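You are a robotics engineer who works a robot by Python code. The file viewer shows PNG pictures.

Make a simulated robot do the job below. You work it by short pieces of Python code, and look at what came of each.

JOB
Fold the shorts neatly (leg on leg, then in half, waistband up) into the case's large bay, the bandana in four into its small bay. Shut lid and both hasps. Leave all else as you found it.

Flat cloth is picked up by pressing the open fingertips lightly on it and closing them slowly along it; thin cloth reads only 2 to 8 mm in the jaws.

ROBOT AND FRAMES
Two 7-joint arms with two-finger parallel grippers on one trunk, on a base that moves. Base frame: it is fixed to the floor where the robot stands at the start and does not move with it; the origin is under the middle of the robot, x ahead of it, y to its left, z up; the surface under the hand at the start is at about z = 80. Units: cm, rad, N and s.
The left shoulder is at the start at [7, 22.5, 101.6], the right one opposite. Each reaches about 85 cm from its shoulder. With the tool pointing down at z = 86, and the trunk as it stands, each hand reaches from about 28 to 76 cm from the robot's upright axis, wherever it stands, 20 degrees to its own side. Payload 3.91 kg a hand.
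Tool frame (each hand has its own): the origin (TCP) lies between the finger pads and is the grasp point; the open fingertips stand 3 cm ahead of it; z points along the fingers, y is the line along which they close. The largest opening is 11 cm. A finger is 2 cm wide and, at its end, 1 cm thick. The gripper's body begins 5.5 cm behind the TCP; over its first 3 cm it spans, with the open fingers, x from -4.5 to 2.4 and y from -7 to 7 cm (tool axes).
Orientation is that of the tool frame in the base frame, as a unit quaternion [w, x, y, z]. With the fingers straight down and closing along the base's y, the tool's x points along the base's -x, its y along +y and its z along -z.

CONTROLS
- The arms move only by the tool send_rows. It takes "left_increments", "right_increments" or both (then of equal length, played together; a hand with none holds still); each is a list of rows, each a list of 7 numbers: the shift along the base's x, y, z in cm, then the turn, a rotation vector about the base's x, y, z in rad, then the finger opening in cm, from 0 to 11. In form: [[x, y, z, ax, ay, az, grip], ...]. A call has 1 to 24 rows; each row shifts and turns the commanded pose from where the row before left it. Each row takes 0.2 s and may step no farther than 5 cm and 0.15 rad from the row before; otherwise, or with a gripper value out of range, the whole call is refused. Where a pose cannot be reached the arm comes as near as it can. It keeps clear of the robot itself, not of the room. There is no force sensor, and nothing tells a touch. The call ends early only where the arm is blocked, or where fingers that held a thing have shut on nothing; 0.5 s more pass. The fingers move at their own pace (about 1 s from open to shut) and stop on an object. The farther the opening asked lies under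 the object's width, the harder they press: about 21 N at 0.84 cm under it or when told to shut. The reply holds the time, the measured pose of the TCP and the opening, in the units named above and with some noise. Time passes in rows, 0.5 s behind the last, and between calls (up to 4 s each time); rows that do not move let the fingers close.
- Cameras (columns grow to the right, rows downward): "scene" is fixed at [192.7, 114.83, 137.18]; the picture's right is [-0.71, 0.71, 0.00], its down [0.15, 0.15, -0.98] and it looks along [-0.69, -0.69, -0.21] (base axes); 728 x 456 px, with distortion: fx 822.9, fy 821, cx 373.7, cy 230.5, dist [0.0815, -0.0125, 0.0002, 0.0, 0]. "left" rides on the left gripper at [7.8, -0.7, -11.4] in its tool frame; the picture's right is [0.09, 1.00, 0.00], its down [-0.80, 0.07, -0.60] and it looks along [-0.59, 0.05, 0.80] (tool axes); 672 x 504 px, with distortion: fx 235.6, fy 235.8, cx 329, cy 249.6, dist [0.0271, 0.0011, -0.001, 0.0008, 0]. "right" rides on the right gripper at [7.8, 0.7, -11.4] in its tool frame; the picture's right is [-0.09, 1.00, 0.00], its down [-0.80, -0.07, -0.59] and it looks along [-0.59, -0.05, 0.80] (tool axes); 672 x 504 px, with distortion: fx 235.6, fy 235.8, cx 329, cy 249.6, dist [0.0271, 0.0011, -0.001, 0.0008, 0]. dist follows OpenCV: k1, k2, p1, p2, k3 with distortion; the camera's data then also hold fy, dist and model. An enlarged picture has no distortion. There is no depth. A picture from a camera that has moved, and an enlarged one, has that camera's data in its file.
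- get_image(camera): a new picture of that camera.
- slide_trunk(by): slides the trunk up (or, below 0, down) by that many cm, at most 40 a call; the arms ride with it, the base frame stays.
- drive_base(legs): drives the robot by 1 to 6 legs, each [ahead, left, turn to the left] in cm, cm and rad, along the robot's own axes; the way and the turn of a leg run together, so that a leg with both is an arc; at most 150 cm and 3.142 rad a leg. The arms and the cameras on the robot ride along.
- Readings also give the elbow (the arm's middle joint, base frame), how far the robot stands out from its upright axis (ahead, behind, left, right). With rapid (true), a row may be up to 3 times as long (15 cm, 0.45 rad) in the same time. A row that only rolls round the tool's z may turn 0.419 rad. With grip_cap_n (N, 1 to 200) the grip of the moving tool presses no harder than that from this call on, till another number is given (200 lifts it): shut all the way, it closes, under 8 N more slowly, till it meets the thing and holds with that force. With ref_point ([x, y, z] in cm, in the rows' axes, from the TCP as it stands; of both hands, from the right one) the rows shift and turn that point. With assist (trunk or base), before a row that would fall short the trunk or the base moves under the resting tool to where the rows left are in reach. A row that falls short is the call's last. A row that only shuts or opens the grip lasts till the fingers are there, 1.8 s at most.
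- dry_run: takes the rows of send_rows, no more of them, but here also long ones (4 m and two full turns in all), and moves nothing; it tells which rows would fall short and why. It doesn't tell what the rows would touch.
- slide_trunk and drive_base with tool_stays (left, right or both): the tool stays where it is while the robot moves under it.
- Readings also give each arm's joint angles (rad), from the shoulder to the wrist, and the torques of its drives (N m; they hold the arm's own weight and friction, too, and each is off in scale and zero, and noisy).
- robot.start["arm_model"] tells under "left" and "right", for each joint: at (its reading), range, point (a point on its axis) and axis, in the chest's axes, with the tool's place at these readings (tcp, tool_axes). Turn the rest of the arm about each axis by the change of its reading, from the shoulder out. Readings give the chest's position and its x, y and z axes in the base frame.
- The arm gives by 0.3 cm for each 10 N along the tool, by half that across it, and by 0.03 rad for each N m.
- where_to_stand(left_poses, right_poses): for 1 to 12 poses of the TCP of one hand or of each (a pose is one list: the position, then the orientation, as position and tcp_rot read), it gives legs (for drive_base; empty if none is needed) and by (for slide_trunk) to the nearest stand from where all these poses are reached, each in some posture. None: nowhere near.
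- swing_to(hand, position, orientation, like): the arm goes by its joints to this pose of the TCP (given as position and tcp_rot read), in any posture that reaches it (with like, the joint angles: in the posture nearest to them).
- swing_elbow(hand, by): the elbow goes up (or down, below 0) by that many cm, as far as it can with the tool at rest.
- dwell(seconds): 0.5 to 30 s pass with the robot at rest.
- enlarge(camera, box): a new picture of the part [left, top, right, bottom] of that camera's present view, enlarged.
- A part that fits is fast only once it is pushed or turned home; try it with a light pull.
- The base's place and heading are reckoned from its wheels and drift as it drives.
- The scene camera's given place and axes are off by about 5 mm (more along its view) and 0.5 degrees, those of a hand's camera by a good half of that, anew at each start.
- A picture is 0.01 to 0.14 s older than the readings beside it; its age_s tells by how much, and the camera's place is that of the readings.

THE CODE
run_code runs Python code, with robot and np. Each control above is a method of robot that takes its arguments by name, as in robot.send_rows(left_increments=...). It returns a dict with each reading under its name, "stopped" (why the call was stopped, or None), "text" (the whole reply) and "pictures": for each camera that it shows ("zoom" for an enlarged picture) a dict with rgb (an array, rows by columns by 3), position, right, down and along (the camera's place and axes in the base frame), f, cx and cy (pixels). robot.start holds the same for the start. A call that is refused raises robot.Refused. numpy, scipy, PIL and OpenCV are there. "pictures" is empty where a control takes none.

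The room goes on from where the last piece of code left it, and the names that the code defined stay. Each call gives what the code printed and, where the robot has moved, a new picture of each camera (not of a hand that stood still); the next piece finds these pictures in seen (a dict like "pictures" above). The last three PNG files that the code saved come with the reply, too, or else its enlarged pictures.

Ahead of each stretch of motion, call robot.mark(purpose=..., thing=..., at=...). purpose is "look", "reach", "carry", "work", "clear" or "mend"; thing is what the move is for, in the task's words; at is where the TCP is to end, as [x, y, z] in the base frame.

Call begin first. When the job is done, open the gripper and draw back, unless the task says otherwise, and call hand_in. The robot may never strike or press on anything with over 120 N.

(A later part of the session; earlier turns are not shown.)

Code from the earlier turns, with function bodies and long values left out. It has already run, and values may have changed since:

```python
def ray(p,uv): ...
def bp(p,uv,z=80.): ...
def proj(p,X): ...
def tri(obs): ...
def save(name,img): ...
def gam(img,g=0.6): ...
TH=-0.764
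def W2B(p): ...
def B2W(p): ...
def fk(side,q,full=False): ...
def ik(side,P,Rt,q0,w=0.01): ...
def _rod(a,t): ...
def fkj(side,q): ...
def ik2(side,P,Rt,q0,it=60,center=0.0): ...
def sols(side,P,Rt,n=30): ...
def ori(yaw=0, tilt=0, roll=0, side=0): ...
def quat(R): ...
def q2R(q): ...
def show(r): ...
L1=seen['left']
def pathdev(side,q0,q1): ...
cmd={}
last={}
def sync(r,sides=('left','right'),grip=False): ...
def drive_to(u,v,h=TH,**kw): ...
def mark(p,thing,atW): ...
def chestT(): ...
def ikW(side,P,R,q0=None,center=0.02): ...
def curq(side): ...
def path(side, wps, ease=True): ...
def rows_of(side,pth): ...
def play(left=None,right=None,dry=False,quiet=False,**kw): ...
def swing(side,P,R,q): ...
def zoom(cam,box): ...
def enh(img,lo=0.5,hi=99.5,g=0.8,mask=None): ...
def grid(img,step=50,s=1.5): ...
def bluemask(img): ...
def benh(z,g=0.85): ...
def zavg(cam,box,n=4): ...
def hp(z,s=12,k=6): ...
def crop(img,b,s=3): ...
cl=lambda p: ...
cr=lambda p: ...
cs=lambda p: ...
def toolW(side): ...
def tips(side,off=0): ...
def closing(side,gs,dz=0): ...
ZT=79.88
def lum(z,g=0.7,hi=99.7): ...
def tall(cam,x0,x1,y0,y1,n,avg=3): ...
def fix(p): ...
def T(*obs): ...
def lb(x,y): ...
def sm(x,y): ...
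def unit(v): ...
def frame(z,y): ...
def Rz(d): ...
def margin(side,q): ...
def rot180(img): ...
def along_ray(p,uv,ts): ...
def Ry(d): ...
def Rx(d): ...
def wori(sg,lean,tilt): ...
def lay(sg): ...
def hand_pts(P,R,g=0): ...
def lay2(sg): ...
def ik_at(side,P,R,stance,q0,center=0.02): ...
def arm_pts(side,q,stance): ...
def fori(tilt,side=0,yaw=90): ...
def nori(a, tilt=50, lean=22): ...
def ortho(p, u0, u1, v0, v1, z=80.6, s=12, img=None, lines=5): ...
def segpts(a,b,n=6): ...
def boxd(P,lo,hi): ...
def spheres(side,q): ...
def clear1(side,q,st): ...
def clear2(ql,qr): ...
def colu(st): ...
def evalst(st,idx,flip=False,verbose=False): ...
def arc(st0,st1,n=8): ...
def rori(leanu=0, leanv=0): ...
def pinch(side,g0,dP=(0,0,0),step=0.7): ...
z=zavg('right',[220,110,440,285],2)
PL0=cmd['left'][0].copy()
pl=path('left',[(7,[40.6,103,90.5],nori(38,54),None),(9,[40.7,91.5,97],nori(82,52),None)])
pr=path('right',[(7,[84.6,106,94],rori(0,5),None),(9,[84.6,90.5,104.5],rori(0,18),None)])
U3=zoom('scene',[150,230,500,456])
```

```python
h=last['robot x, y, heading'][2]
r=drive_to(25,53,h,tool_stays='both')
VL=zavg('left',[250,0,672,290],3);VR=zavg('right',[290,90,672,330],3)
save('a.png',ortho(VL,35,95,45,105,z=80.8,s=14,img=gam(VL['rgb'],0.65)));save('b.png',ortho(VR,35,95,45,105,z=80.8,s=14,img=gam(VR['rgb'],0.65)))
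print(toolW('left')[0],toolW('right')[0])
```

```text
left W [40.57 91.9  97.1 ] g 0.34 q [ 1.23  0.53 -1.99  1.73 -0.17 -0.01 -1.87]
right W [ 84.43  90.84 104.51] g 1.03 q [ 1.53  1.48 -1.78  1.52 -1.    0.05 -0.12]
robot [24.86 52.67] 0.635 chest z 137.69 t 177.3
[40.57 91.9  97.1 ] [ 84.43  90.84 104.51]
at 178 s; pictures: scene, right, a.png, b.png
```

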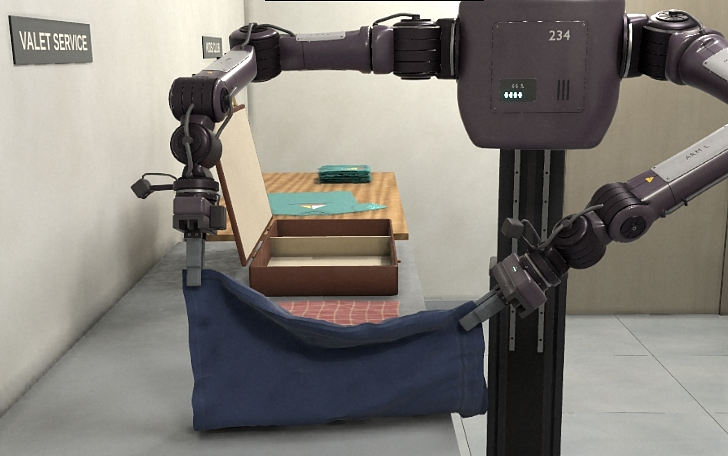

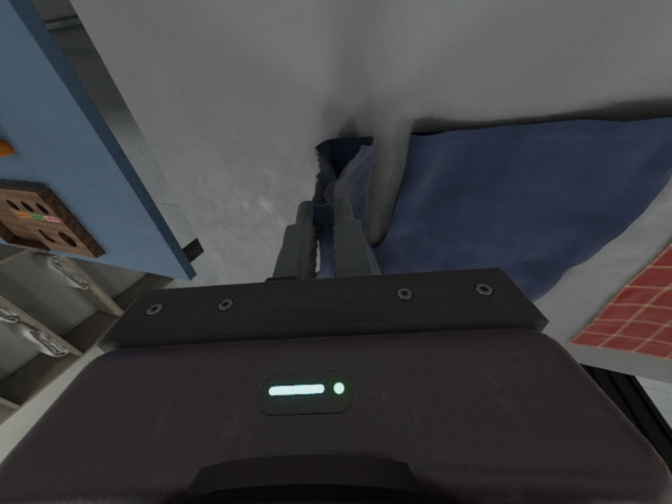

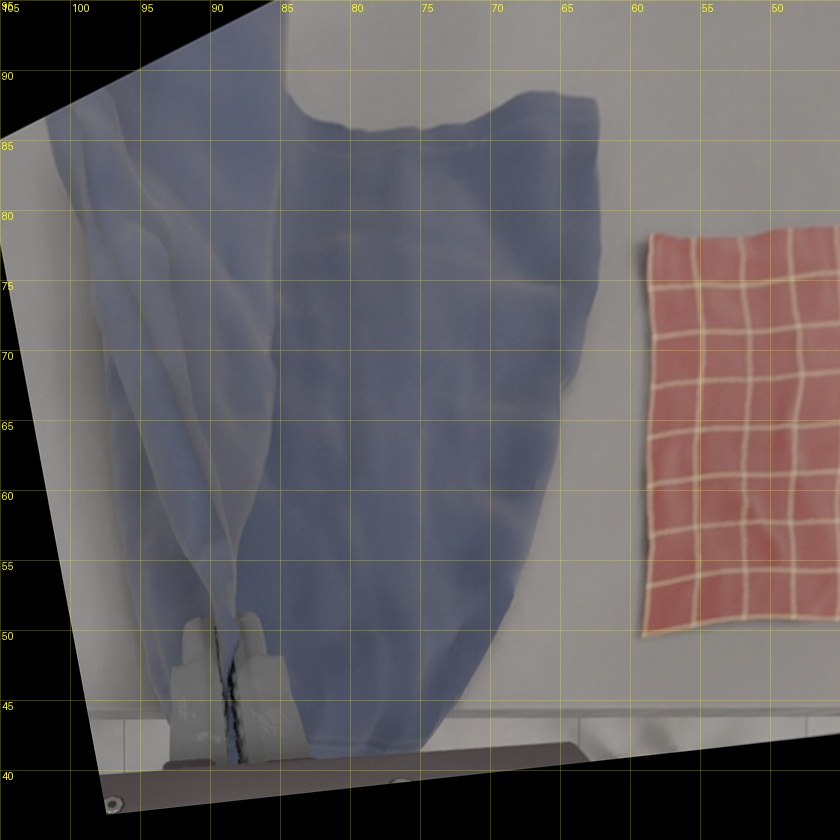

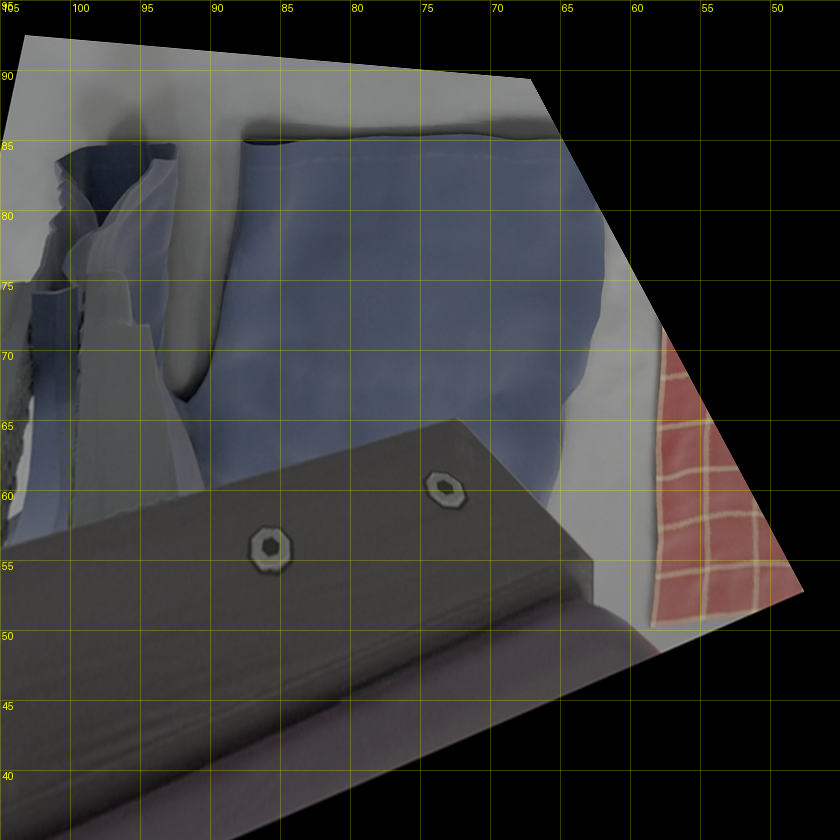

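```python
pl=path('left',[(8,[40.5,83,92.5],nori(112,48),None),(8,[40.5,75.6,85.3],nori(142,45),None)])
pr=path('right',[(8,[84.6,76,96],rori(0,30),None),(8,[84.2,64.0,85.2],rori(0,42),None)])
H=hand_pts(pl[-1][0],pl[-1][1],3);print(H[:4],H[4:12,2].min(),H[12:].min(0));H=hand_pts(pr[-1][0],pr[-1][1],3);print(H[:4],H[4:12,2].min(),H[12:].min(0))
d=play(left=pl,right=pr,dry=True)
if 'every row' in d['text']:
    mark('work','shorts',pr[-1][0]);r=play(left=pl,right=pr)
    U3=zoom('scene',[170,290,500,456]);save('c.png',grid(lum(U3,0.8)))
```

```text
[[42.99 78.72 84.72]
 [40.85 75.78 81.29]
 [44.2  77.21 85.26]
 [42.06 74.27 81.83]] 82.99205007210459 [34.09 63.06 91.83]
[[83.2  67.87 84.64]
 [83.2  64.15 81.3 ]
 [85.2  67.87 84.64]
 [85.2  64.15 81.3 ]] 84.60338229561367 [90.   53.55 90.85]
DRY: every row is in reach
left W [40.51 75.67 85.31] g 0.34 q [ 1.    0.08 -2.52  1.69  0.53 -0.82 -3.02]
right W [84.15 63.95 85.19] g 0.97 q [ 0.73  1.4  -2.58  1.29  1.01  0.1   0.1 ]
robot [24.86 52.67] 0.635 chest z 137.66 t 182.1
left err [0.01 0.07 0.01] [-0. -0.  0.]
right err [-0.05 -0.05 -0.01] [0.   0.01 0.  ]
at 182 s; pictures: scene, right, left, c.png
```

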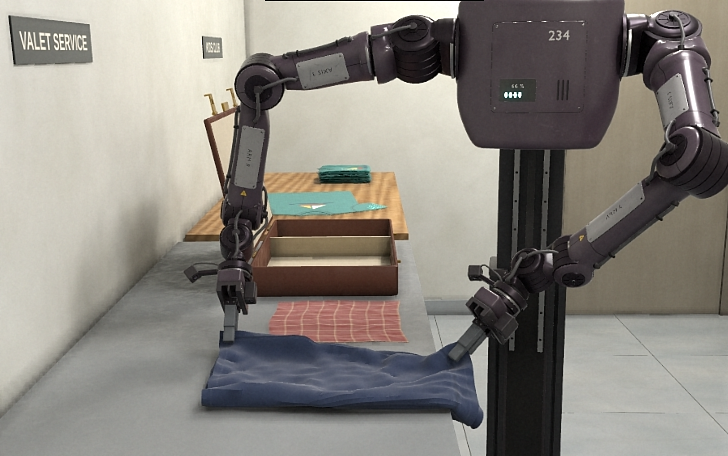

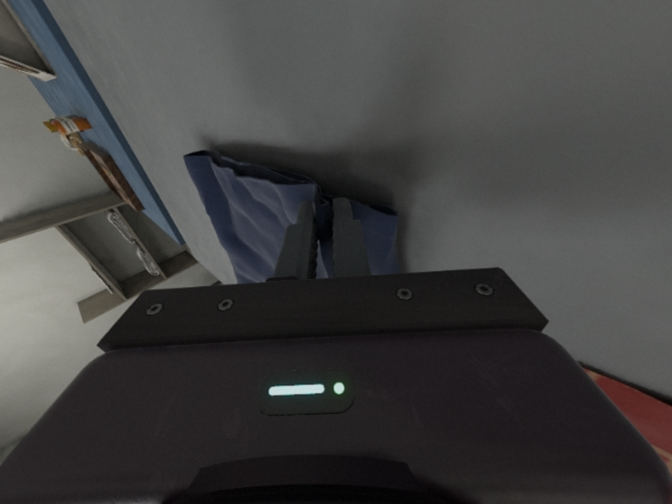

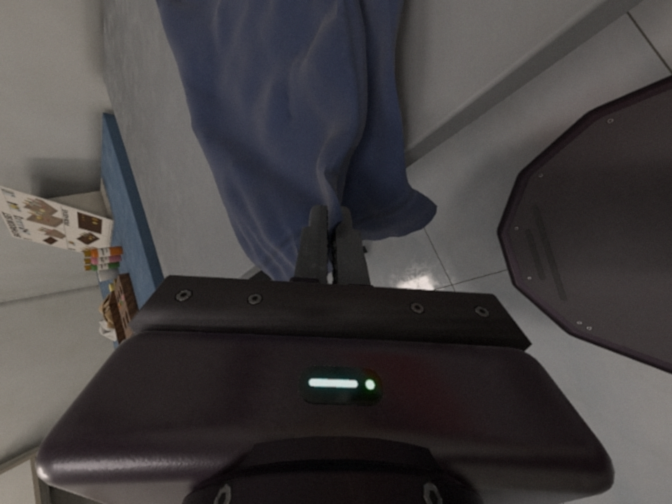

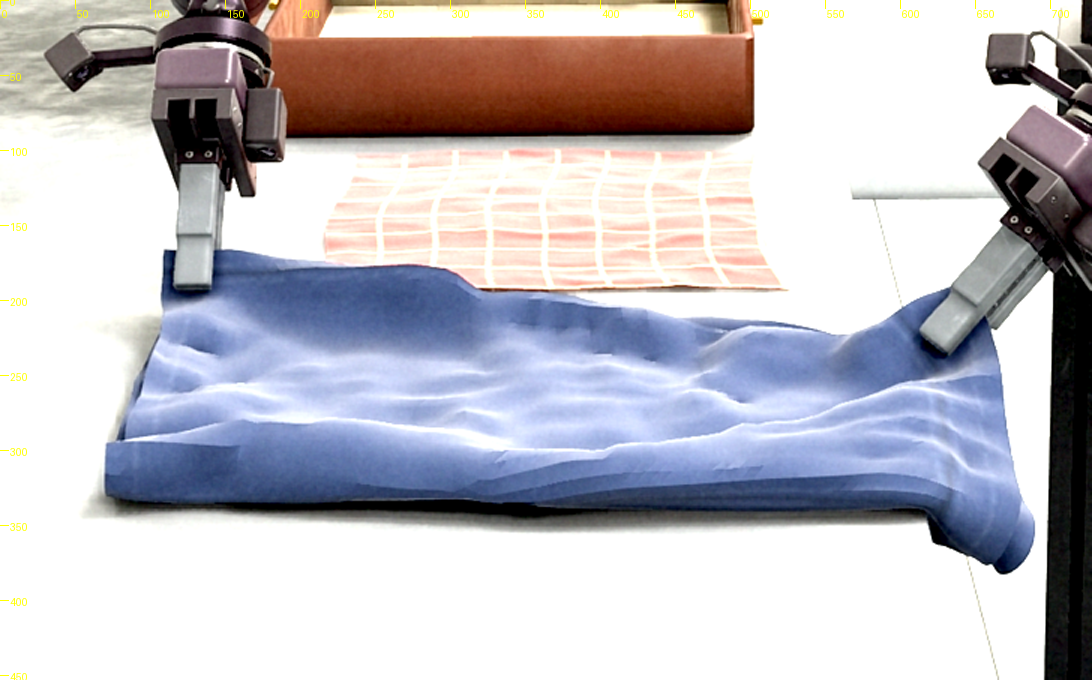

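```python
W1=zavg('right',[170,120,420,290],3);save('a.png',grid(lum(W1,0.8)))
W2=zavg('left',[200,60,460,290],3);save('b.png',grid(lum(W2,0.8)))
W3=zavg('scene',[390,325,510,440],3);save('c.png',grid(lum(W3,0.8)))
print(B2W(W1['position']),B2W(W2['position']))
```

```text
[91.86 56.03 93.3 ] [37.87 66.9  95.55]
at 182 s; pictures: a.png, b.png, c.png
```

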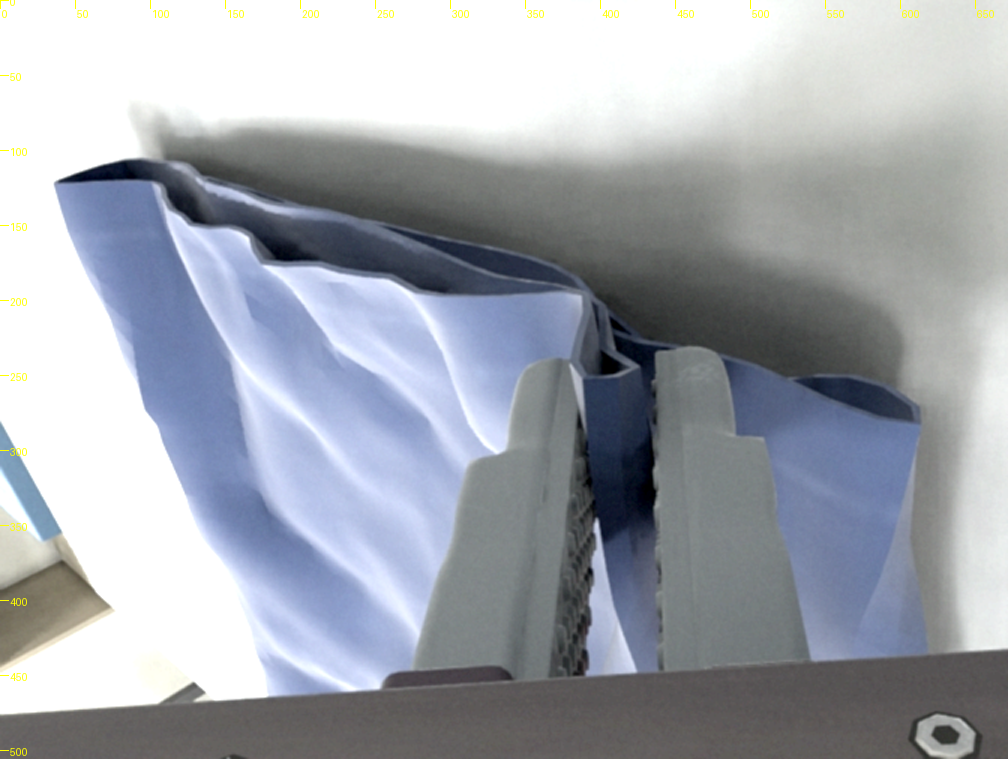

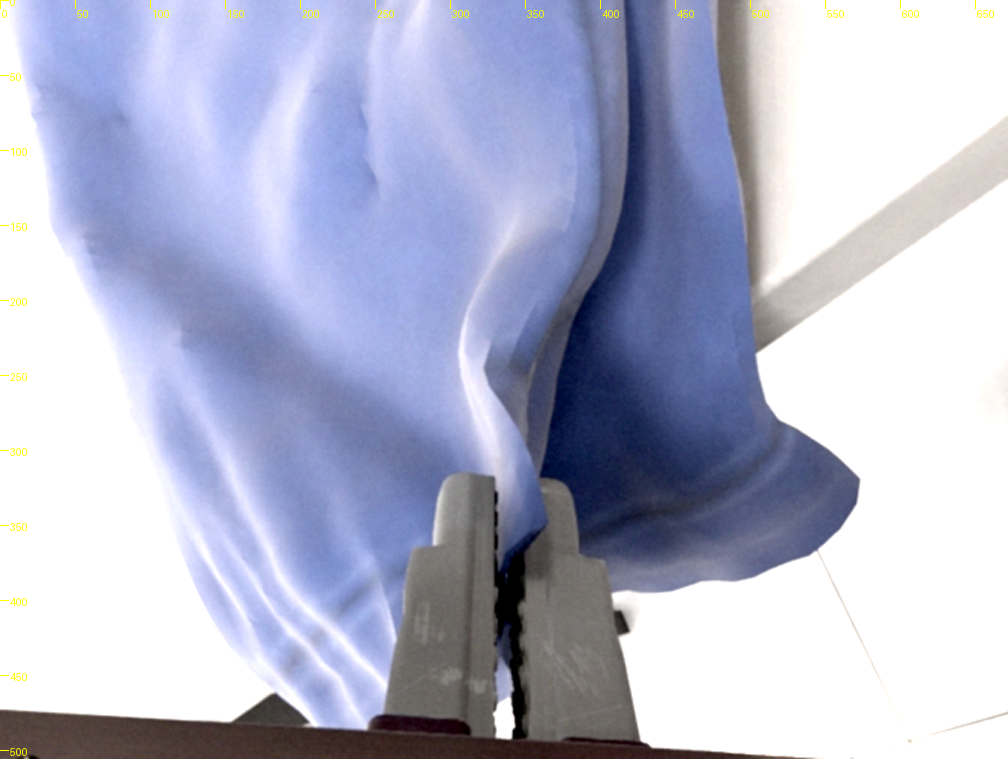

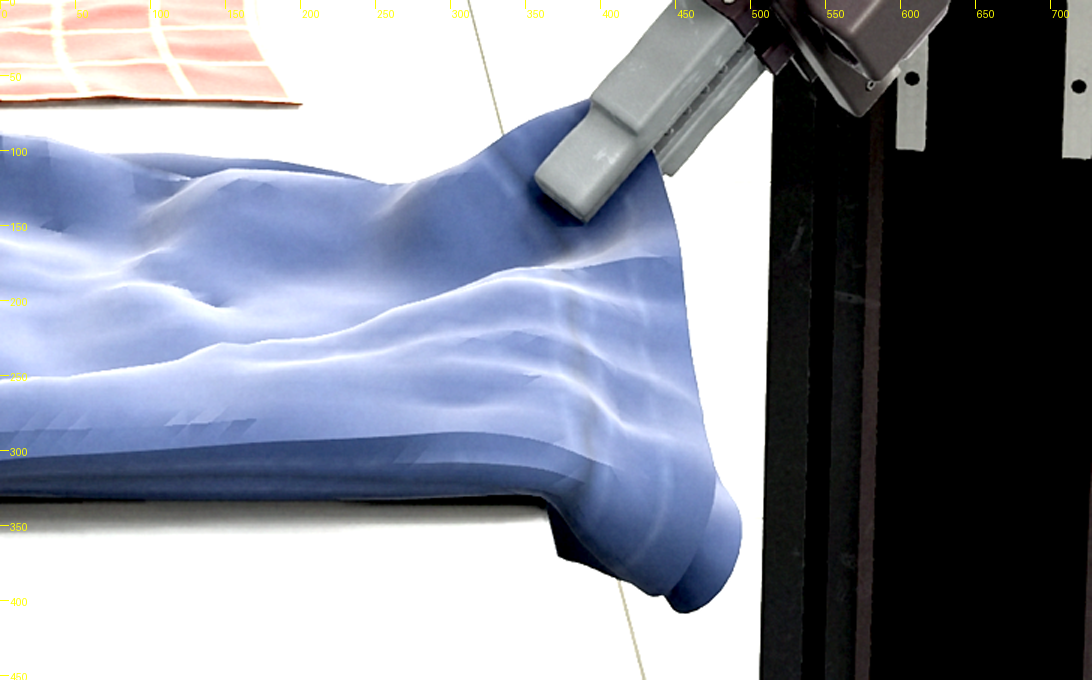

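```python
for z in (78.5,79.5,80.5): print('B',z,B2W(bp(W2,[[572,320],[510,270],[495,200],[478,30],[430,393]],z)))
print('A seam',B2W(bp(W2,[[362,350]],85.3)),B2W(bp(W2,[[415,140],[418,20]],82)))
for z in (80.5,81.5): print('low hem',z,B2W(bp(W1,[[612,278],[618,440],[530,252],[130,115]],z)))
print('top inner',B2W(bp(W1,[[38,121]],81.5)),T((W1,(38,121)),(U3,(70,312))),T((W1,(100,121)),(U3,(70,295))))
print('fold line',B2W(bp(fix(U3),[[70,330],[330,338],[600,338]],80.4)))
print(B2W(bp(W2,[[505,235],[672,115]],ZT)))
```

```text
B 78.5 [[40.46 71.59 78.5 ]
 [42.87 72.59 78.5 ]
 [45.13 72.04 78.5 ]
 [50.11 70.21 78.5 ]
 [40.53 77.17 78.5 ]]
B 79.5 [[40.31 71.31 79.5 ]
 [42.57 72.25 79.5 ]
 [44.71 71.74 79.5 ]
 [49.39 70.02 79.5 ]
 [40.37 76.57 79.5 ]]
B 80.5 [[40.16 71.04 80.5 ]
 [42.28 71.92 80.5 ]
 [44.28 71.44 80.5 ]
 [48.68 69.82 80.5 ]
 [40.22 75.97 80.5 ]]
A seam [[41.21 74.35 85.3 ]] [[46.57 72.19 82.  ]
 [49.2  70.7  82.  ]]
low hem 80.5 [[84.   62.41 80.5 ]
 [79.   61.76 80.5 ]
 [84.06 64.8  80.5 ]
 [85.13 86.24 80.5 ]]
low hem 81.5 [[84.61 61.91 81.5 ]
 [80.   61.31 81.5 ]
 [84.67 64.12 81.5 ]
 [85.65 83.88 81.5 ]]
top inner [[84.04 95.44 81.5 ]] (array([85.15, 90.5 , 82.99]), [0.13, 0.13]) (array([85.83, 85.42, 82.2 ]), [0.41, 0.41])
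fold line [[85.88 87.9  80.4 ]
 [66.27 89.69 80.4 ]
 [46.19 90.07 80.4 ]]
[[43.46 71.81 79.88]
 [43.52 67.14 79.88]]
at 182 s; pictures: none, as the robot has not moved
```

```python
pl=path('left',[(3,[40.1,73.9,84.6],nori(140,45),None)]);pr=path('right',[(3,[83.7,62.9,84.9],rori(0,44),None)])
d=play(left=pl,right=pr,dry=True)
if 'every row' in d['text']:
    mark('work','shorts',pr[-1][0]);r=play(left=pl,right=pr,quiet=True)
    P,R,_=cmd['left'];P2,R2,_=cmd['right']
    mark('clear','shorts',P2+[0,-5,14])
    r=play(left=[(P,R,2.8)],right=[(P2,R2,2.8)],quiet=True)
    pl=path('left',[(4,P-5*R[:,2]+[0,-0.7,0],R,2.8),(7,P+[-6,0,12],nori(105,45),5)]);pr=path('right',[(4,P2-5*R2[:,2]+[0,-0.7,0],R2,2.8),(7,[82,72,103],rori(10,15),5)])
    d=play(left=pl,right=pr,dry=True)
    if 'every row' in d['text']: r=play(left=pl,right=pr)
    U3=zoom('scene',[170,290,500,456]);save('c.png',grid(lum(U3,0.8)))
```

```text
DRY: every row is in reach
DRY: left hand would fall short: row 2, 3 (row 2: joint 3, 7 at its end (1 is at the shoulder); short by 1.3 cm and 0.0 rad; another posture of the arm reaches the last pose; with assist the robot looks for a place from which the rows are in reach)
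at 185 s; pictures: scene, right, left, c.png
```

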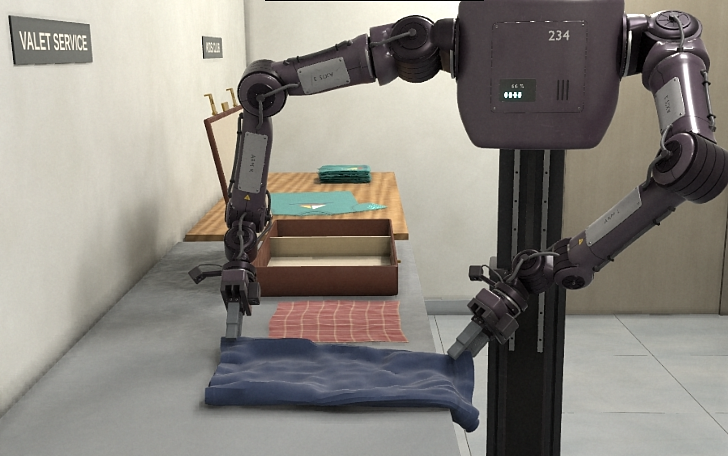

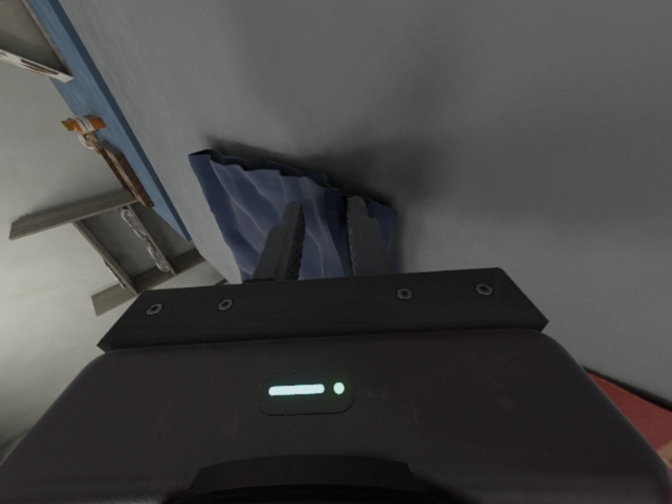

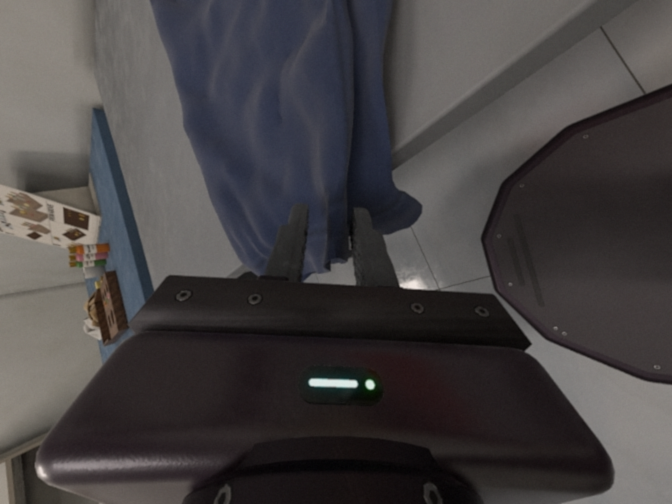

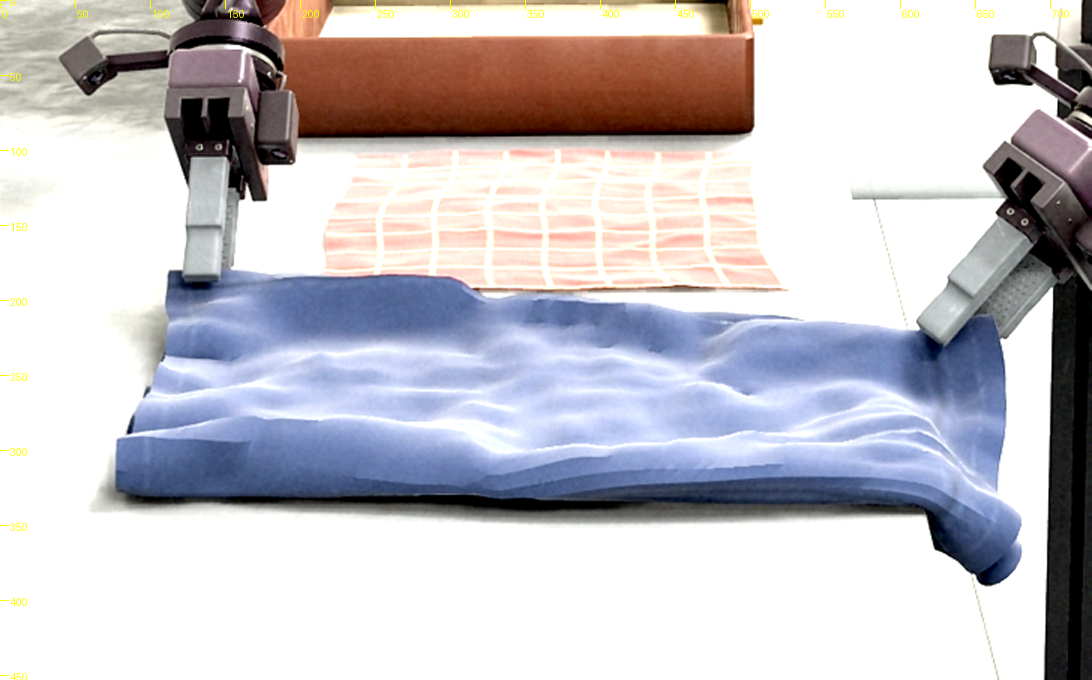

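```python
P,R,_=cmd['left'];P2,R2,_=cmd['right']
pl=path('left',[(4,P-4.5*R[:,2]+[0,0,0.3],nori(126,45),2.8),(12,[28,84,98],nori(40,35,10),5)]);pr=path('right',[(4,P2-5*R2[:,2]+[0,-0.7,0],R2,2.8),(12,[82,76,107],rori(10,5),6)])
d=play(left=pl,right=pr,dry=True)
if 'every row' in d['text']:
    r=play(left=pl,right=pr)
    U3=zoom('scene',[170,290,500,456]);save('c.png',grid(lum(U3,0.8)))
    TR=zavg('right',[150,0,550,290],4)
    save('a.png',ortho(TR,35,95,50,100,z=81,s=16,img=enh(TR['rgb'],0.5,70,0.8)))
```

```text
Traceback (most recent call last):
  File "code84", line 4, in <module>
    d=play(left=pl,right=pr,dry=True)
  File "code13", line 38, in play
    assert m<=5*lim and ma<=0.15*lim,(s,m,ma)
           ^^^^^^^^^^^^^^^^^^^^^^^^^
AssertionError: ('left', np.float64(1.8763697537468704), np.float64(0.16120574798499546))
at 185 s; pictures: none, as the robot has not moved
```

```python
pl=path('left',[(4,P-4.5*R[:,2]+[0,0,0.3],nori(126,45),2.8),(14,[28,84,98],nori(40,35,10),5)]);pr=path('right',[(4,P2-5*R2[:,2]+[0,-0.7,0],R2,2.8),(14,[82,76,107],rori(10,5),6)])
d=play(left=pl,right=pr,dry=True)
if 'every row' in d['text']:
    r=play(left=pl,right=pr)
    U3=zoom('scene',[170,290,500,456]);save('c.png',grid(lum(U3,0.8)))
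    TR=zavg('right',[150,0,550,290],4)
    save('a.png',ortho(TR,35,95,50,100,z=81,s=16,img=enh(TR['rgb'],0.5,70,0.8)))
```

```text
DRY: every row is in reach
left W [27.97 84.06 98.04] g 5.04 q [ 1.18  0.87 -1.85  2.12 -0.62 -0.19 -1.15]
right W [ 81.93  75.99 107.03] g 5.96 q [ 0.07  2.03 -0.71  1.82 -0.76  0.48  0.02]
robot [24.86 52.68] 0.635 chest z 137.75 t 189.6
left err [-0.03  0.06  0.04] [0. 0. 0.]
right err [-0.07 -0.01  0.03] [-0.  0.  0.]
at 190 s; pictures: scene, right, left, c.png, a.png
```

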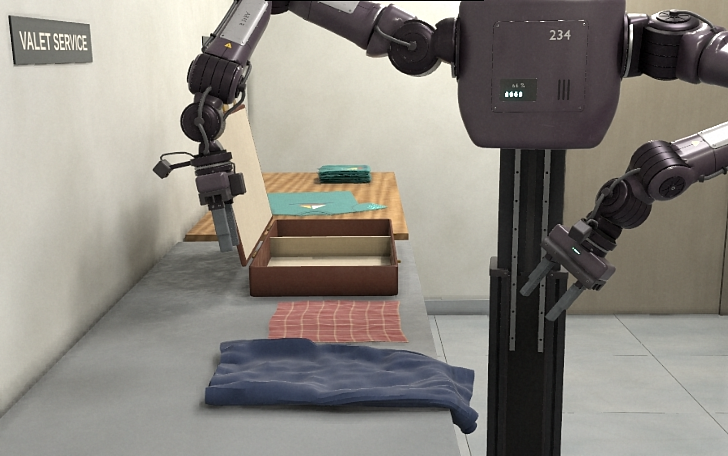

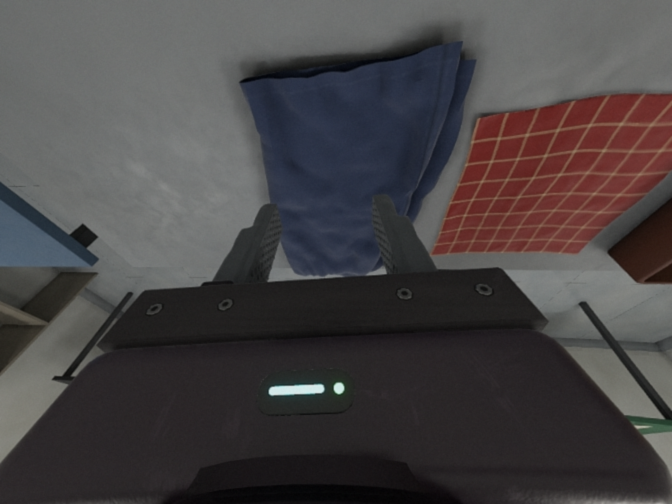

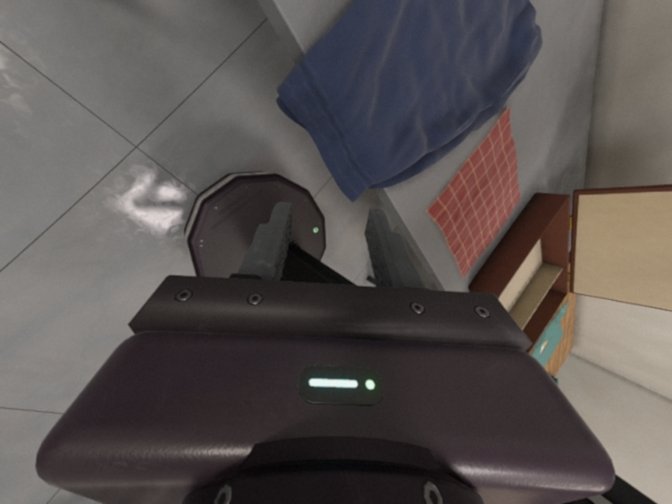

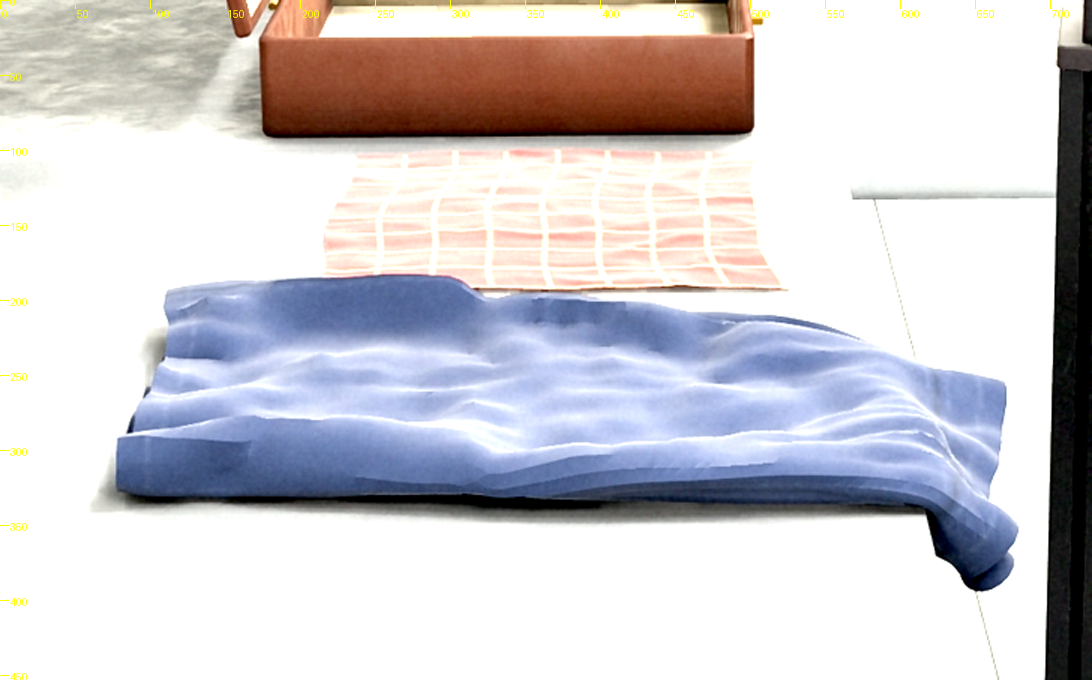

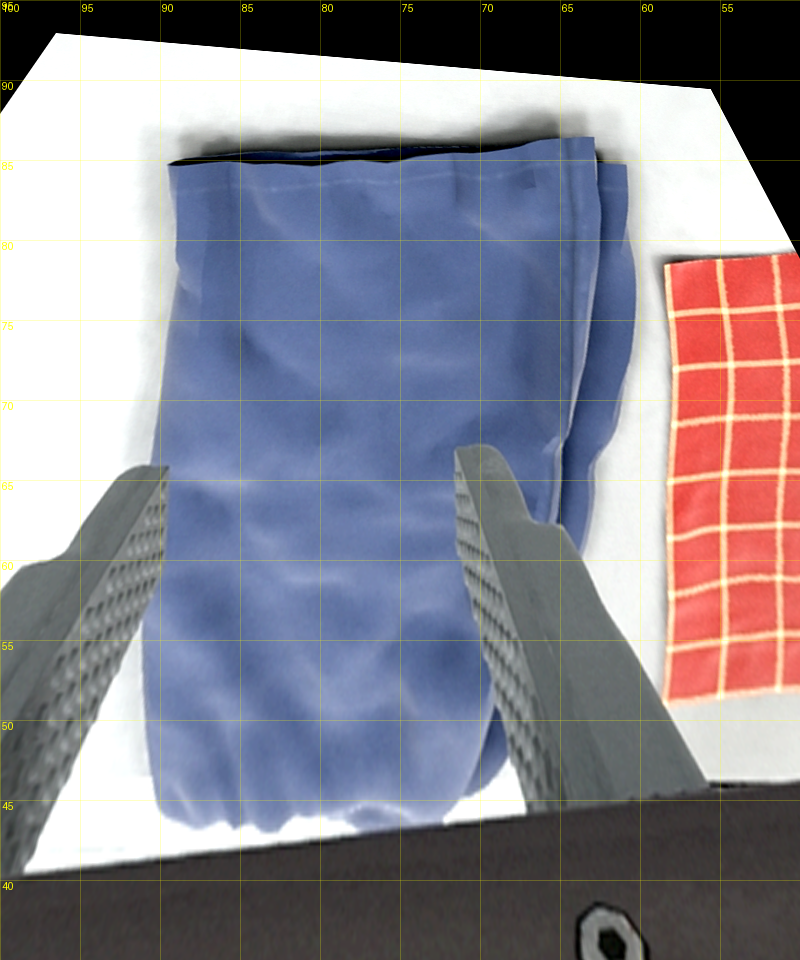

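```python
X1=zavg('left',[255,40,425,215],4);save('a.png',grid(lum(X1,0.8)))
X2=zavg('scene',[395,345,515,440],3);save('b.png',grid(lum(X2,0.8)))
print(B2W(X1['position']))
```

```text
[ 25.75  92.   109.19]
at 190 s; pictures: a.png, b.png
```

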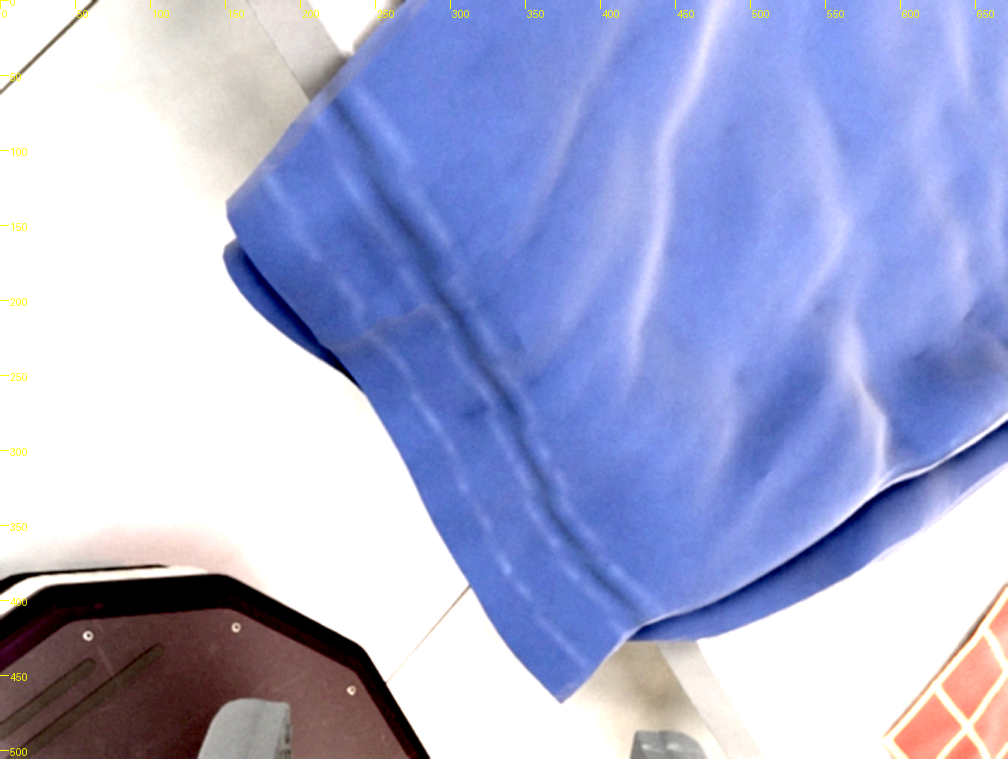

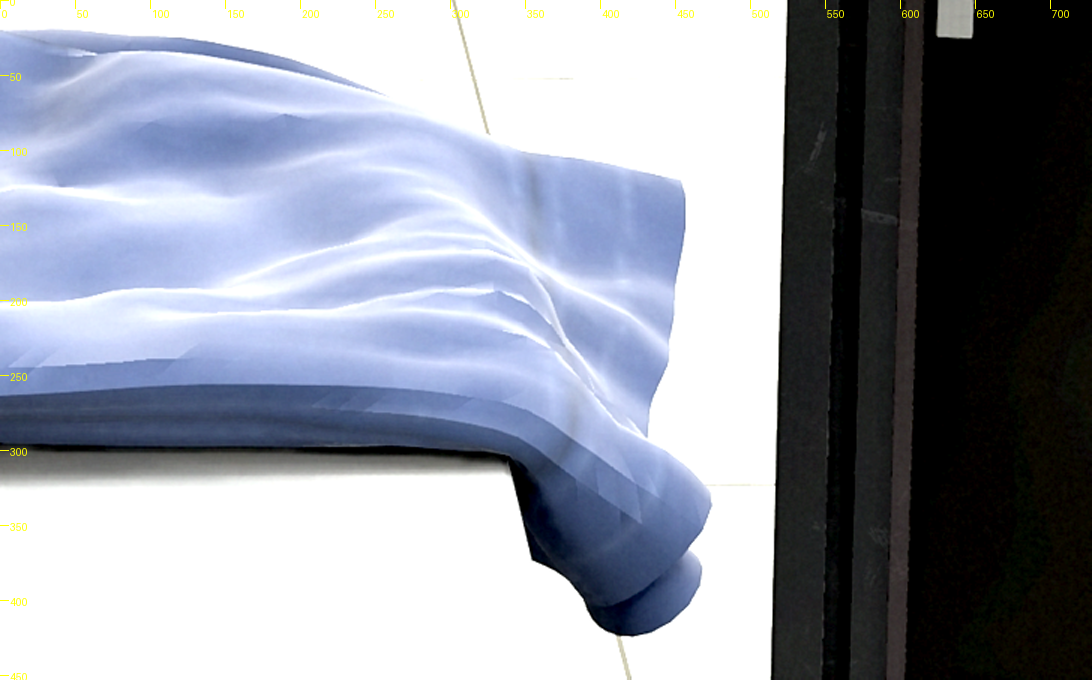

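```python
print('legs',B2W(bp(L1,[[637,117],[640,140],[652,280],[607,300]],0)))
print('A',T((X1,(373,467)),(X2,(455,121))),'fold outer',T((X1,(152,135)),(X2,(460,372))),T((X1,(150,170)),(X2,(455,410))))
print('edge',B2W(bp(X1,[[195,0],[232,52],[465,430],[505,500]],ZT)))
for st in ((3,81,0,137.6),(3,81,0,128),(8,81,0,130),(0,81,0,125)):
    print(st)
    for s,sg,lean in (('left',1,10),('right',-1,20)):
        q=np.array([0.1,0.8,-1.9,1.6,1.0,-0.1,-0.6])
        for P,t in (([34,81+sg*9,83],75),([41,81+sg*8,81.5],75),([45,81+sg*8,95],50),([52,81+sg*8,112],25),([60,81+sg*8,132],0)):
            q,e=ik_at(s,P,wori(sg,lean,t),st,q);print('  ',s,P,q,round(e,2),round(margin(s,q),2),round(clear1(s,q,st),1))
```

```text
legs [[-98.28 145.5    0.  ]
 [-98.57 161.03   0.  ]
 [-95.74 302.45   0.  ]
 [-66.01 309.39   0.  ]]
A (array([38.59, 72.89, 80.07]), [0.02, 0.02]) fold outer (array([40.61, 89.84, 77.6 ]), [0.08, 0.08]) (array([40.54, 88.83, 75.66]), [0.13, 0.13])
edge [[43.99 92.04 79.88]
 [44.19 90.07 79.88]
 [44.46 69.62 79.88]
 [44.35 63.86 79.88]]
(3, 81, 0, 137.6)
   left [34, 90, 83] [-0.29  0.41 -1.13  1.38  1.    0.2  -1.01] 0.0 0.47 4.9
   left [41, 89, 81.5] [-0.22  0.29 -0.95  1.26  0.8   0.22 -1.06] 0.0 0.67 8.0
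   left [45, 89, 95] [-0.08  0.61 -0.95  2.    0.55 -0.76 -1.04] 0.0 0.51 5.5
   left [52, 89, 112] [ 0.16 -0.01 -0.39  2.08  0.26 -1.78 -1.45] 0.0 0.23 1.8
   left [60, 89, 132] [ 1.04 -0.4   0.17  1.19 -0.3  -2.01 -1.08] 11.89 0.0 2.5
   right [34, 72, 83] [-0.21  0.54 -1.23  1.41  0.92  0.23 -0.92] 0.0 0.55 8.3
   right [41, 73, 81.5] [-0.15  0.42 -1.05  1.29  0.71  0.26 -0.95] 0.0 0.75 10.8
   right [45, 73, 95] [ 0.01  0.8  -0.98  2.02  0.27 -0.62 -0.68] 0.0 0.5 8.4
   right [52, 73, 112] [ 0.07 -0.31 -0.13  2.09  0.07 -1.75 -1.63] 0.0 0.09 -4.8
   right [60, 73, 132] [-0.7  -0.4   1.18  2.51 -0.26 -2.01 -2.42] 83.83 0.0 -5.8
(3, 81, 0, 128)
   left [34, 90, 83] [-0.36  0.59 -1.15  1.82  1.03  0.05 -1.22] 0.0 0.44 5.1
   left [41, 89, 81.5] [-0.29  0.47 -0.98  1.71  0.83  0.01 -1.22] 0.0 0.64 10.0
   left [45, 89, 95] [-0.04  0.63 -0.92  2.26  0.64 -1.01 -1.18] 0.0 0.25 1.8
   left [52, 89, 112] [ 0.35 -0.1  -0.33  2.13  0.11 -2.01 -1.35] 0.86 0.0 -0.0
   left [60, 89, 132] [ 2.97 -0.4  -2.57  2.51 -1.47 -2.01 -1.68] 52.73 0.0 0.9
   right [34, 72, 83] [-0.23  0.75 -1.27  1.85  0.95  0.06 -1.08] 0.0 0.51 8.9
   right [41, 73, 81.5] [-0.18  0.63 -1.09  1.73  0.75  0.02 -1.05] 0.0 0.72 10.7
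   right [45, 73, 95] [ 0.07  0.91 -0.88  2.28  0.08 -0.85 -0.52] 0.0 0.23 6.9
   right [52, 73, 112] [ 0.3  -0.34 -0.12  2.14 -0.   -2.01 -1.49] 0.14 0.0 -5.3
   right [60, 73, 132] [ 1.28 -0.4   0.26  1.08 -0.07 -2.01 -1.24] 14.4 0.0 3.3
(8, 81, 0, 130)
   left [34, 90, 83] [-0.47  0.55 -1.15  1.75  1.07  0.18 -1.2 ] 0.0 0.4 1.5
   left [41, 89, 81.5] [-0.41  0.44 -0.97  1.67  0.86  0.13 -1.23] 0.0 0.61 6.4
   left [45, 89, 95] [-0.25  0.59 -0.94  2.3   0.84 -0.85 -1.43] 0.0 0.21 -2.3
   left [52, 89, 112] [ 0.18 -0.08 -0.36  2.29  0.   -2.01 -1.25] 0.62 0.0 0.2
   left [60, 89, 132] [ 1.12 -0.4   0.06  1.27 -0.01 -2.01 -1.25] 18.12 0.0 3.4
   right [34, 72, 83] [-0.36  0.7  -1.24  1.78  0.99  0.19 -1.1 ] 0.0 0.48 5.8
   right [41, 73, 81.5] [-0.31  0.61 -1.07  1.7   0.79  0.14 -1.1 ] 0.0 0.68 9.5
   right [45, 73, 95] [-0.11  0.91 -0.96  2.33  0.4  -0.77 -0.81] 0.0 0.18 2.3
   right [52, 73, 112] [ 1.8  -0.4   2.57  2.51 -1.47 -2.01 -2.47] 28.17 0.0 6.9
   right [60, 73, 132] [ 1.99 -0.4   2.57  2.51 -1.47 -2.01 -2.28] 43.69 0.0 5.8
(0, 81, 0, 125)
   left [34, 90, 83] [-0.29  0.63 -1.15  1.92  1.01 -0.06 -1.25] 0.0 0.45 7.6
   left [41, 89, 81.5] [-0.22  0.5  -0.98  1.79  0.81 -0.11 -1.23] 0.0 0.65 9.2
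   left [45, 89, 95] [ 0.03  0.61 -0.8   2.26  0.4  -1.12 -1.02] 0.0 0.25 4.5
   left [52, 89, 112] [ 0.39 -0.31 -0.1   2.04 -0.35 -2.01 -1.16] 3.11 0.0 -4.2
   left [60, 89, 132] [-1.15  2.48  0.96  2.51  1.47 -2.01 -0.91] 40.68 0.0 -1.0
   right [34, 72, 83] [-0.14  0.8  -1.29  1.94  0.94 -0.05 -1.08] 0.0 0.53 9.9
   right [41, 73, 81.5] [-0.09  0.68 -1.11  1.81  0.73 -0.09 -1.03] 0.0 0.71 10.5
   right [45, 73, 95] [ 0.19  0.88 -0.78  2.27 -0.22 -0.89 -0.27] 0.0 0.24 6.3
   right [52, 73, 112] [ 1.84  0.79 -1.58  1.94 -1.18 -0.    1.12] 0.0 0.28 10.7
   right [60, 73, 132] [ 2.46  0.05 -2.57  0.92 -0.77  1.48  1.21] 0.01 0.0 8.7
at 190 s; pictures: none, as the robot has not moved
```

```python
mark('reach','shorts',[33,75,100])
r=drive_to(2,81.5,TH)
PLp=[32,90.5,84];PRp=[32,72,84]
pl=path('left',[(14,PLp,wori(1,8,80),8)]);pr=path('right',[(14,PRp,wori(-1,15,80),8)])
d=play(left=pl,right=pr,dry=True)
```

```text
left W [32.58 84.17 98.03] g 5.04 q [ 1.18  0.86 -1.85  2.12 -0.62 -0.19 -1.14]
right W [ 34.8   29.67 106.96] g 5.96 q [ 0.07  2.03 -0.71  1.81 -0.76  0.48  0.02]
robot [ 1.31 81.79] -0.75 chest z 137.74 t 193.5
Traceback (most recent call last):
  File "code88", line 6, in <module>
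    d=play(left=pl,right=pr,dry=True)
  File "code13", line 38, in play
    assert m<=5*lim and ma<=0.15*lim,(s,m,ma)
           ^^^^^^^^^^^^^^^^^^^^^^^^^
AssertionError: ('left', np.float64(1.4502826213578708), np.float64(0.1819588386766136))
at 194 s; pictures: scene, right, left
```

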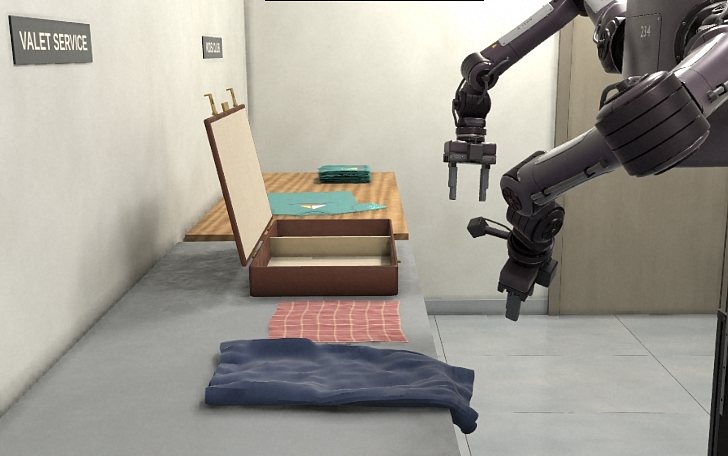

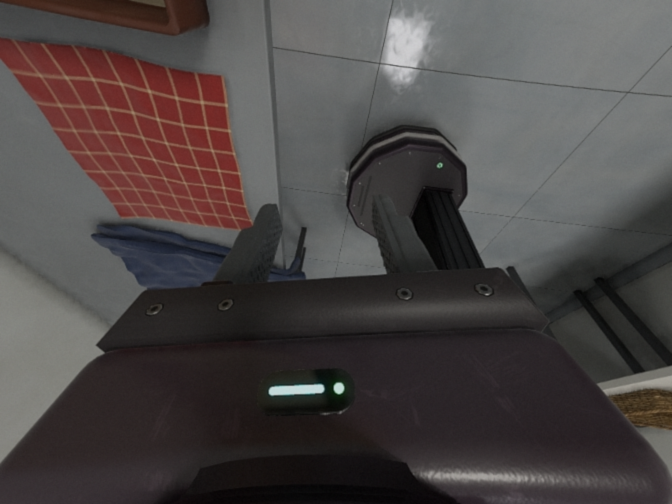

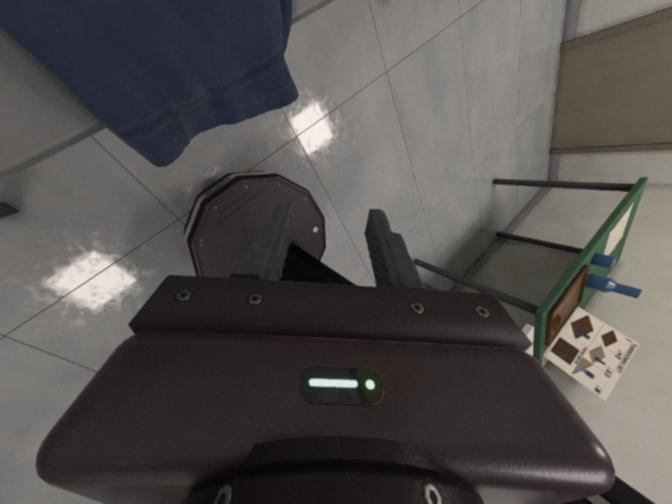

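```python
PLp=[32.5,90.3,80];PRp=[32,71.5,80]
pl=path('left',[(20,PLp,wori(1,8,88),8)]);pr=path('right',[(20,PRp,wori(-1,15,88),8)])
d=play(left=pl,right=pr,dry=True)
if 'every row' in d['text']:
    mark('reach','shorts',PRp);r=play(left=pl,right=pr)
```

```text
DRY: every row is in reach
left W [32.46 90.49 80.04] g 8.02 q [-0.18  0.09 -1.13  0.74  1.28  0.53 -0.71]
right W [31.9  71.69 80.06] g 7.96 q [-0.19  0.21 -1.19  0.83  1.25  0.54 -0.68]
robot [ 1.31 81.8 ] -0.75 chest z 137.79 t 198.1
left err [-0.04  0.19  0.04] [ 0. -0.  0.]
right err [-0.1   0.19  0.06] [ 0.    0.   -0.01]
at 198 s; pictures: scene, right, left
```

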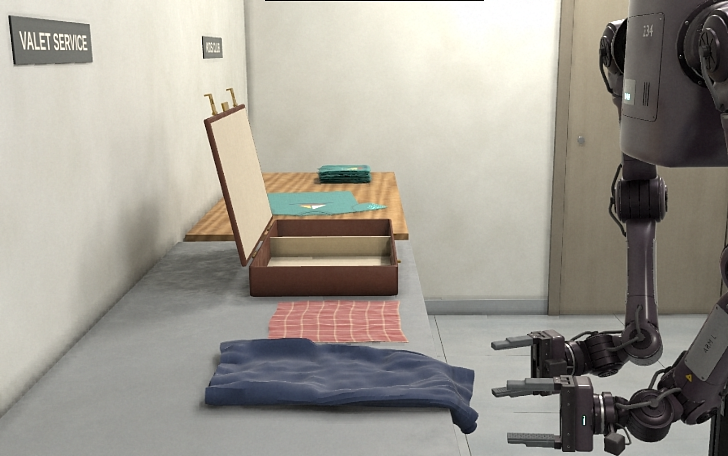

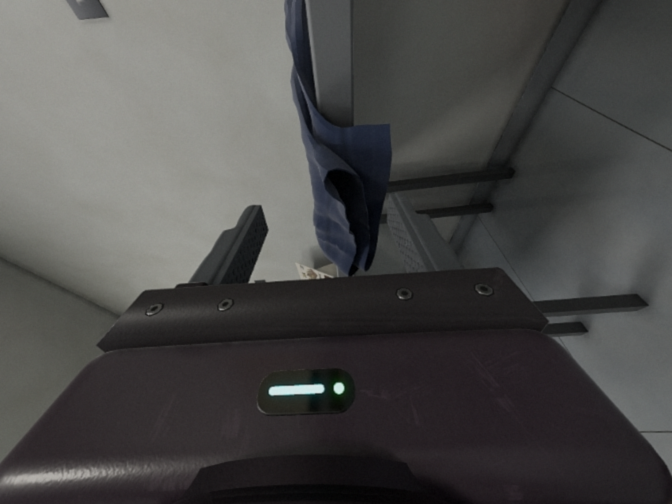

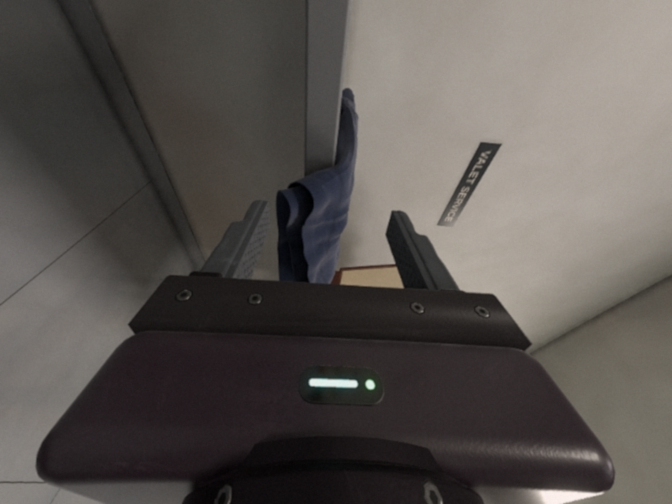

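```python
Y1=zavg('right',[260,100,440,285],4);save('a.png',grid(gam(Y1['rgb'],0.5)))
Y2=zavg('left',[240,140,400,290],4);save('b.png',grid(gam(Y2['rgb'],0.5)))
Y3=zavg('scene',[430,345,560,455],2);save('c.png',grid(gam(Y3['rgb'],0.6)))
print(B2W(Y1['position']),B2W(Y2['position']))
print(proj(fix(Y3),W2B(tips('left',0))),proj(fix(Y3),W2B(tips('right',0))))
```

```text
[22.68 61.44 79.86] [22.32 99.9  79.7 ]
[[417.3  374.59]
 [415.41 352.11]
 [417.3  186.19]
 [415.39 166.12]] [[351.17  12.05]
 [369.32  26.73]
 [352.48 177.91]
 [370.45 194.47]]
at 198 s; pictures: a.png, b.png, c.png
```

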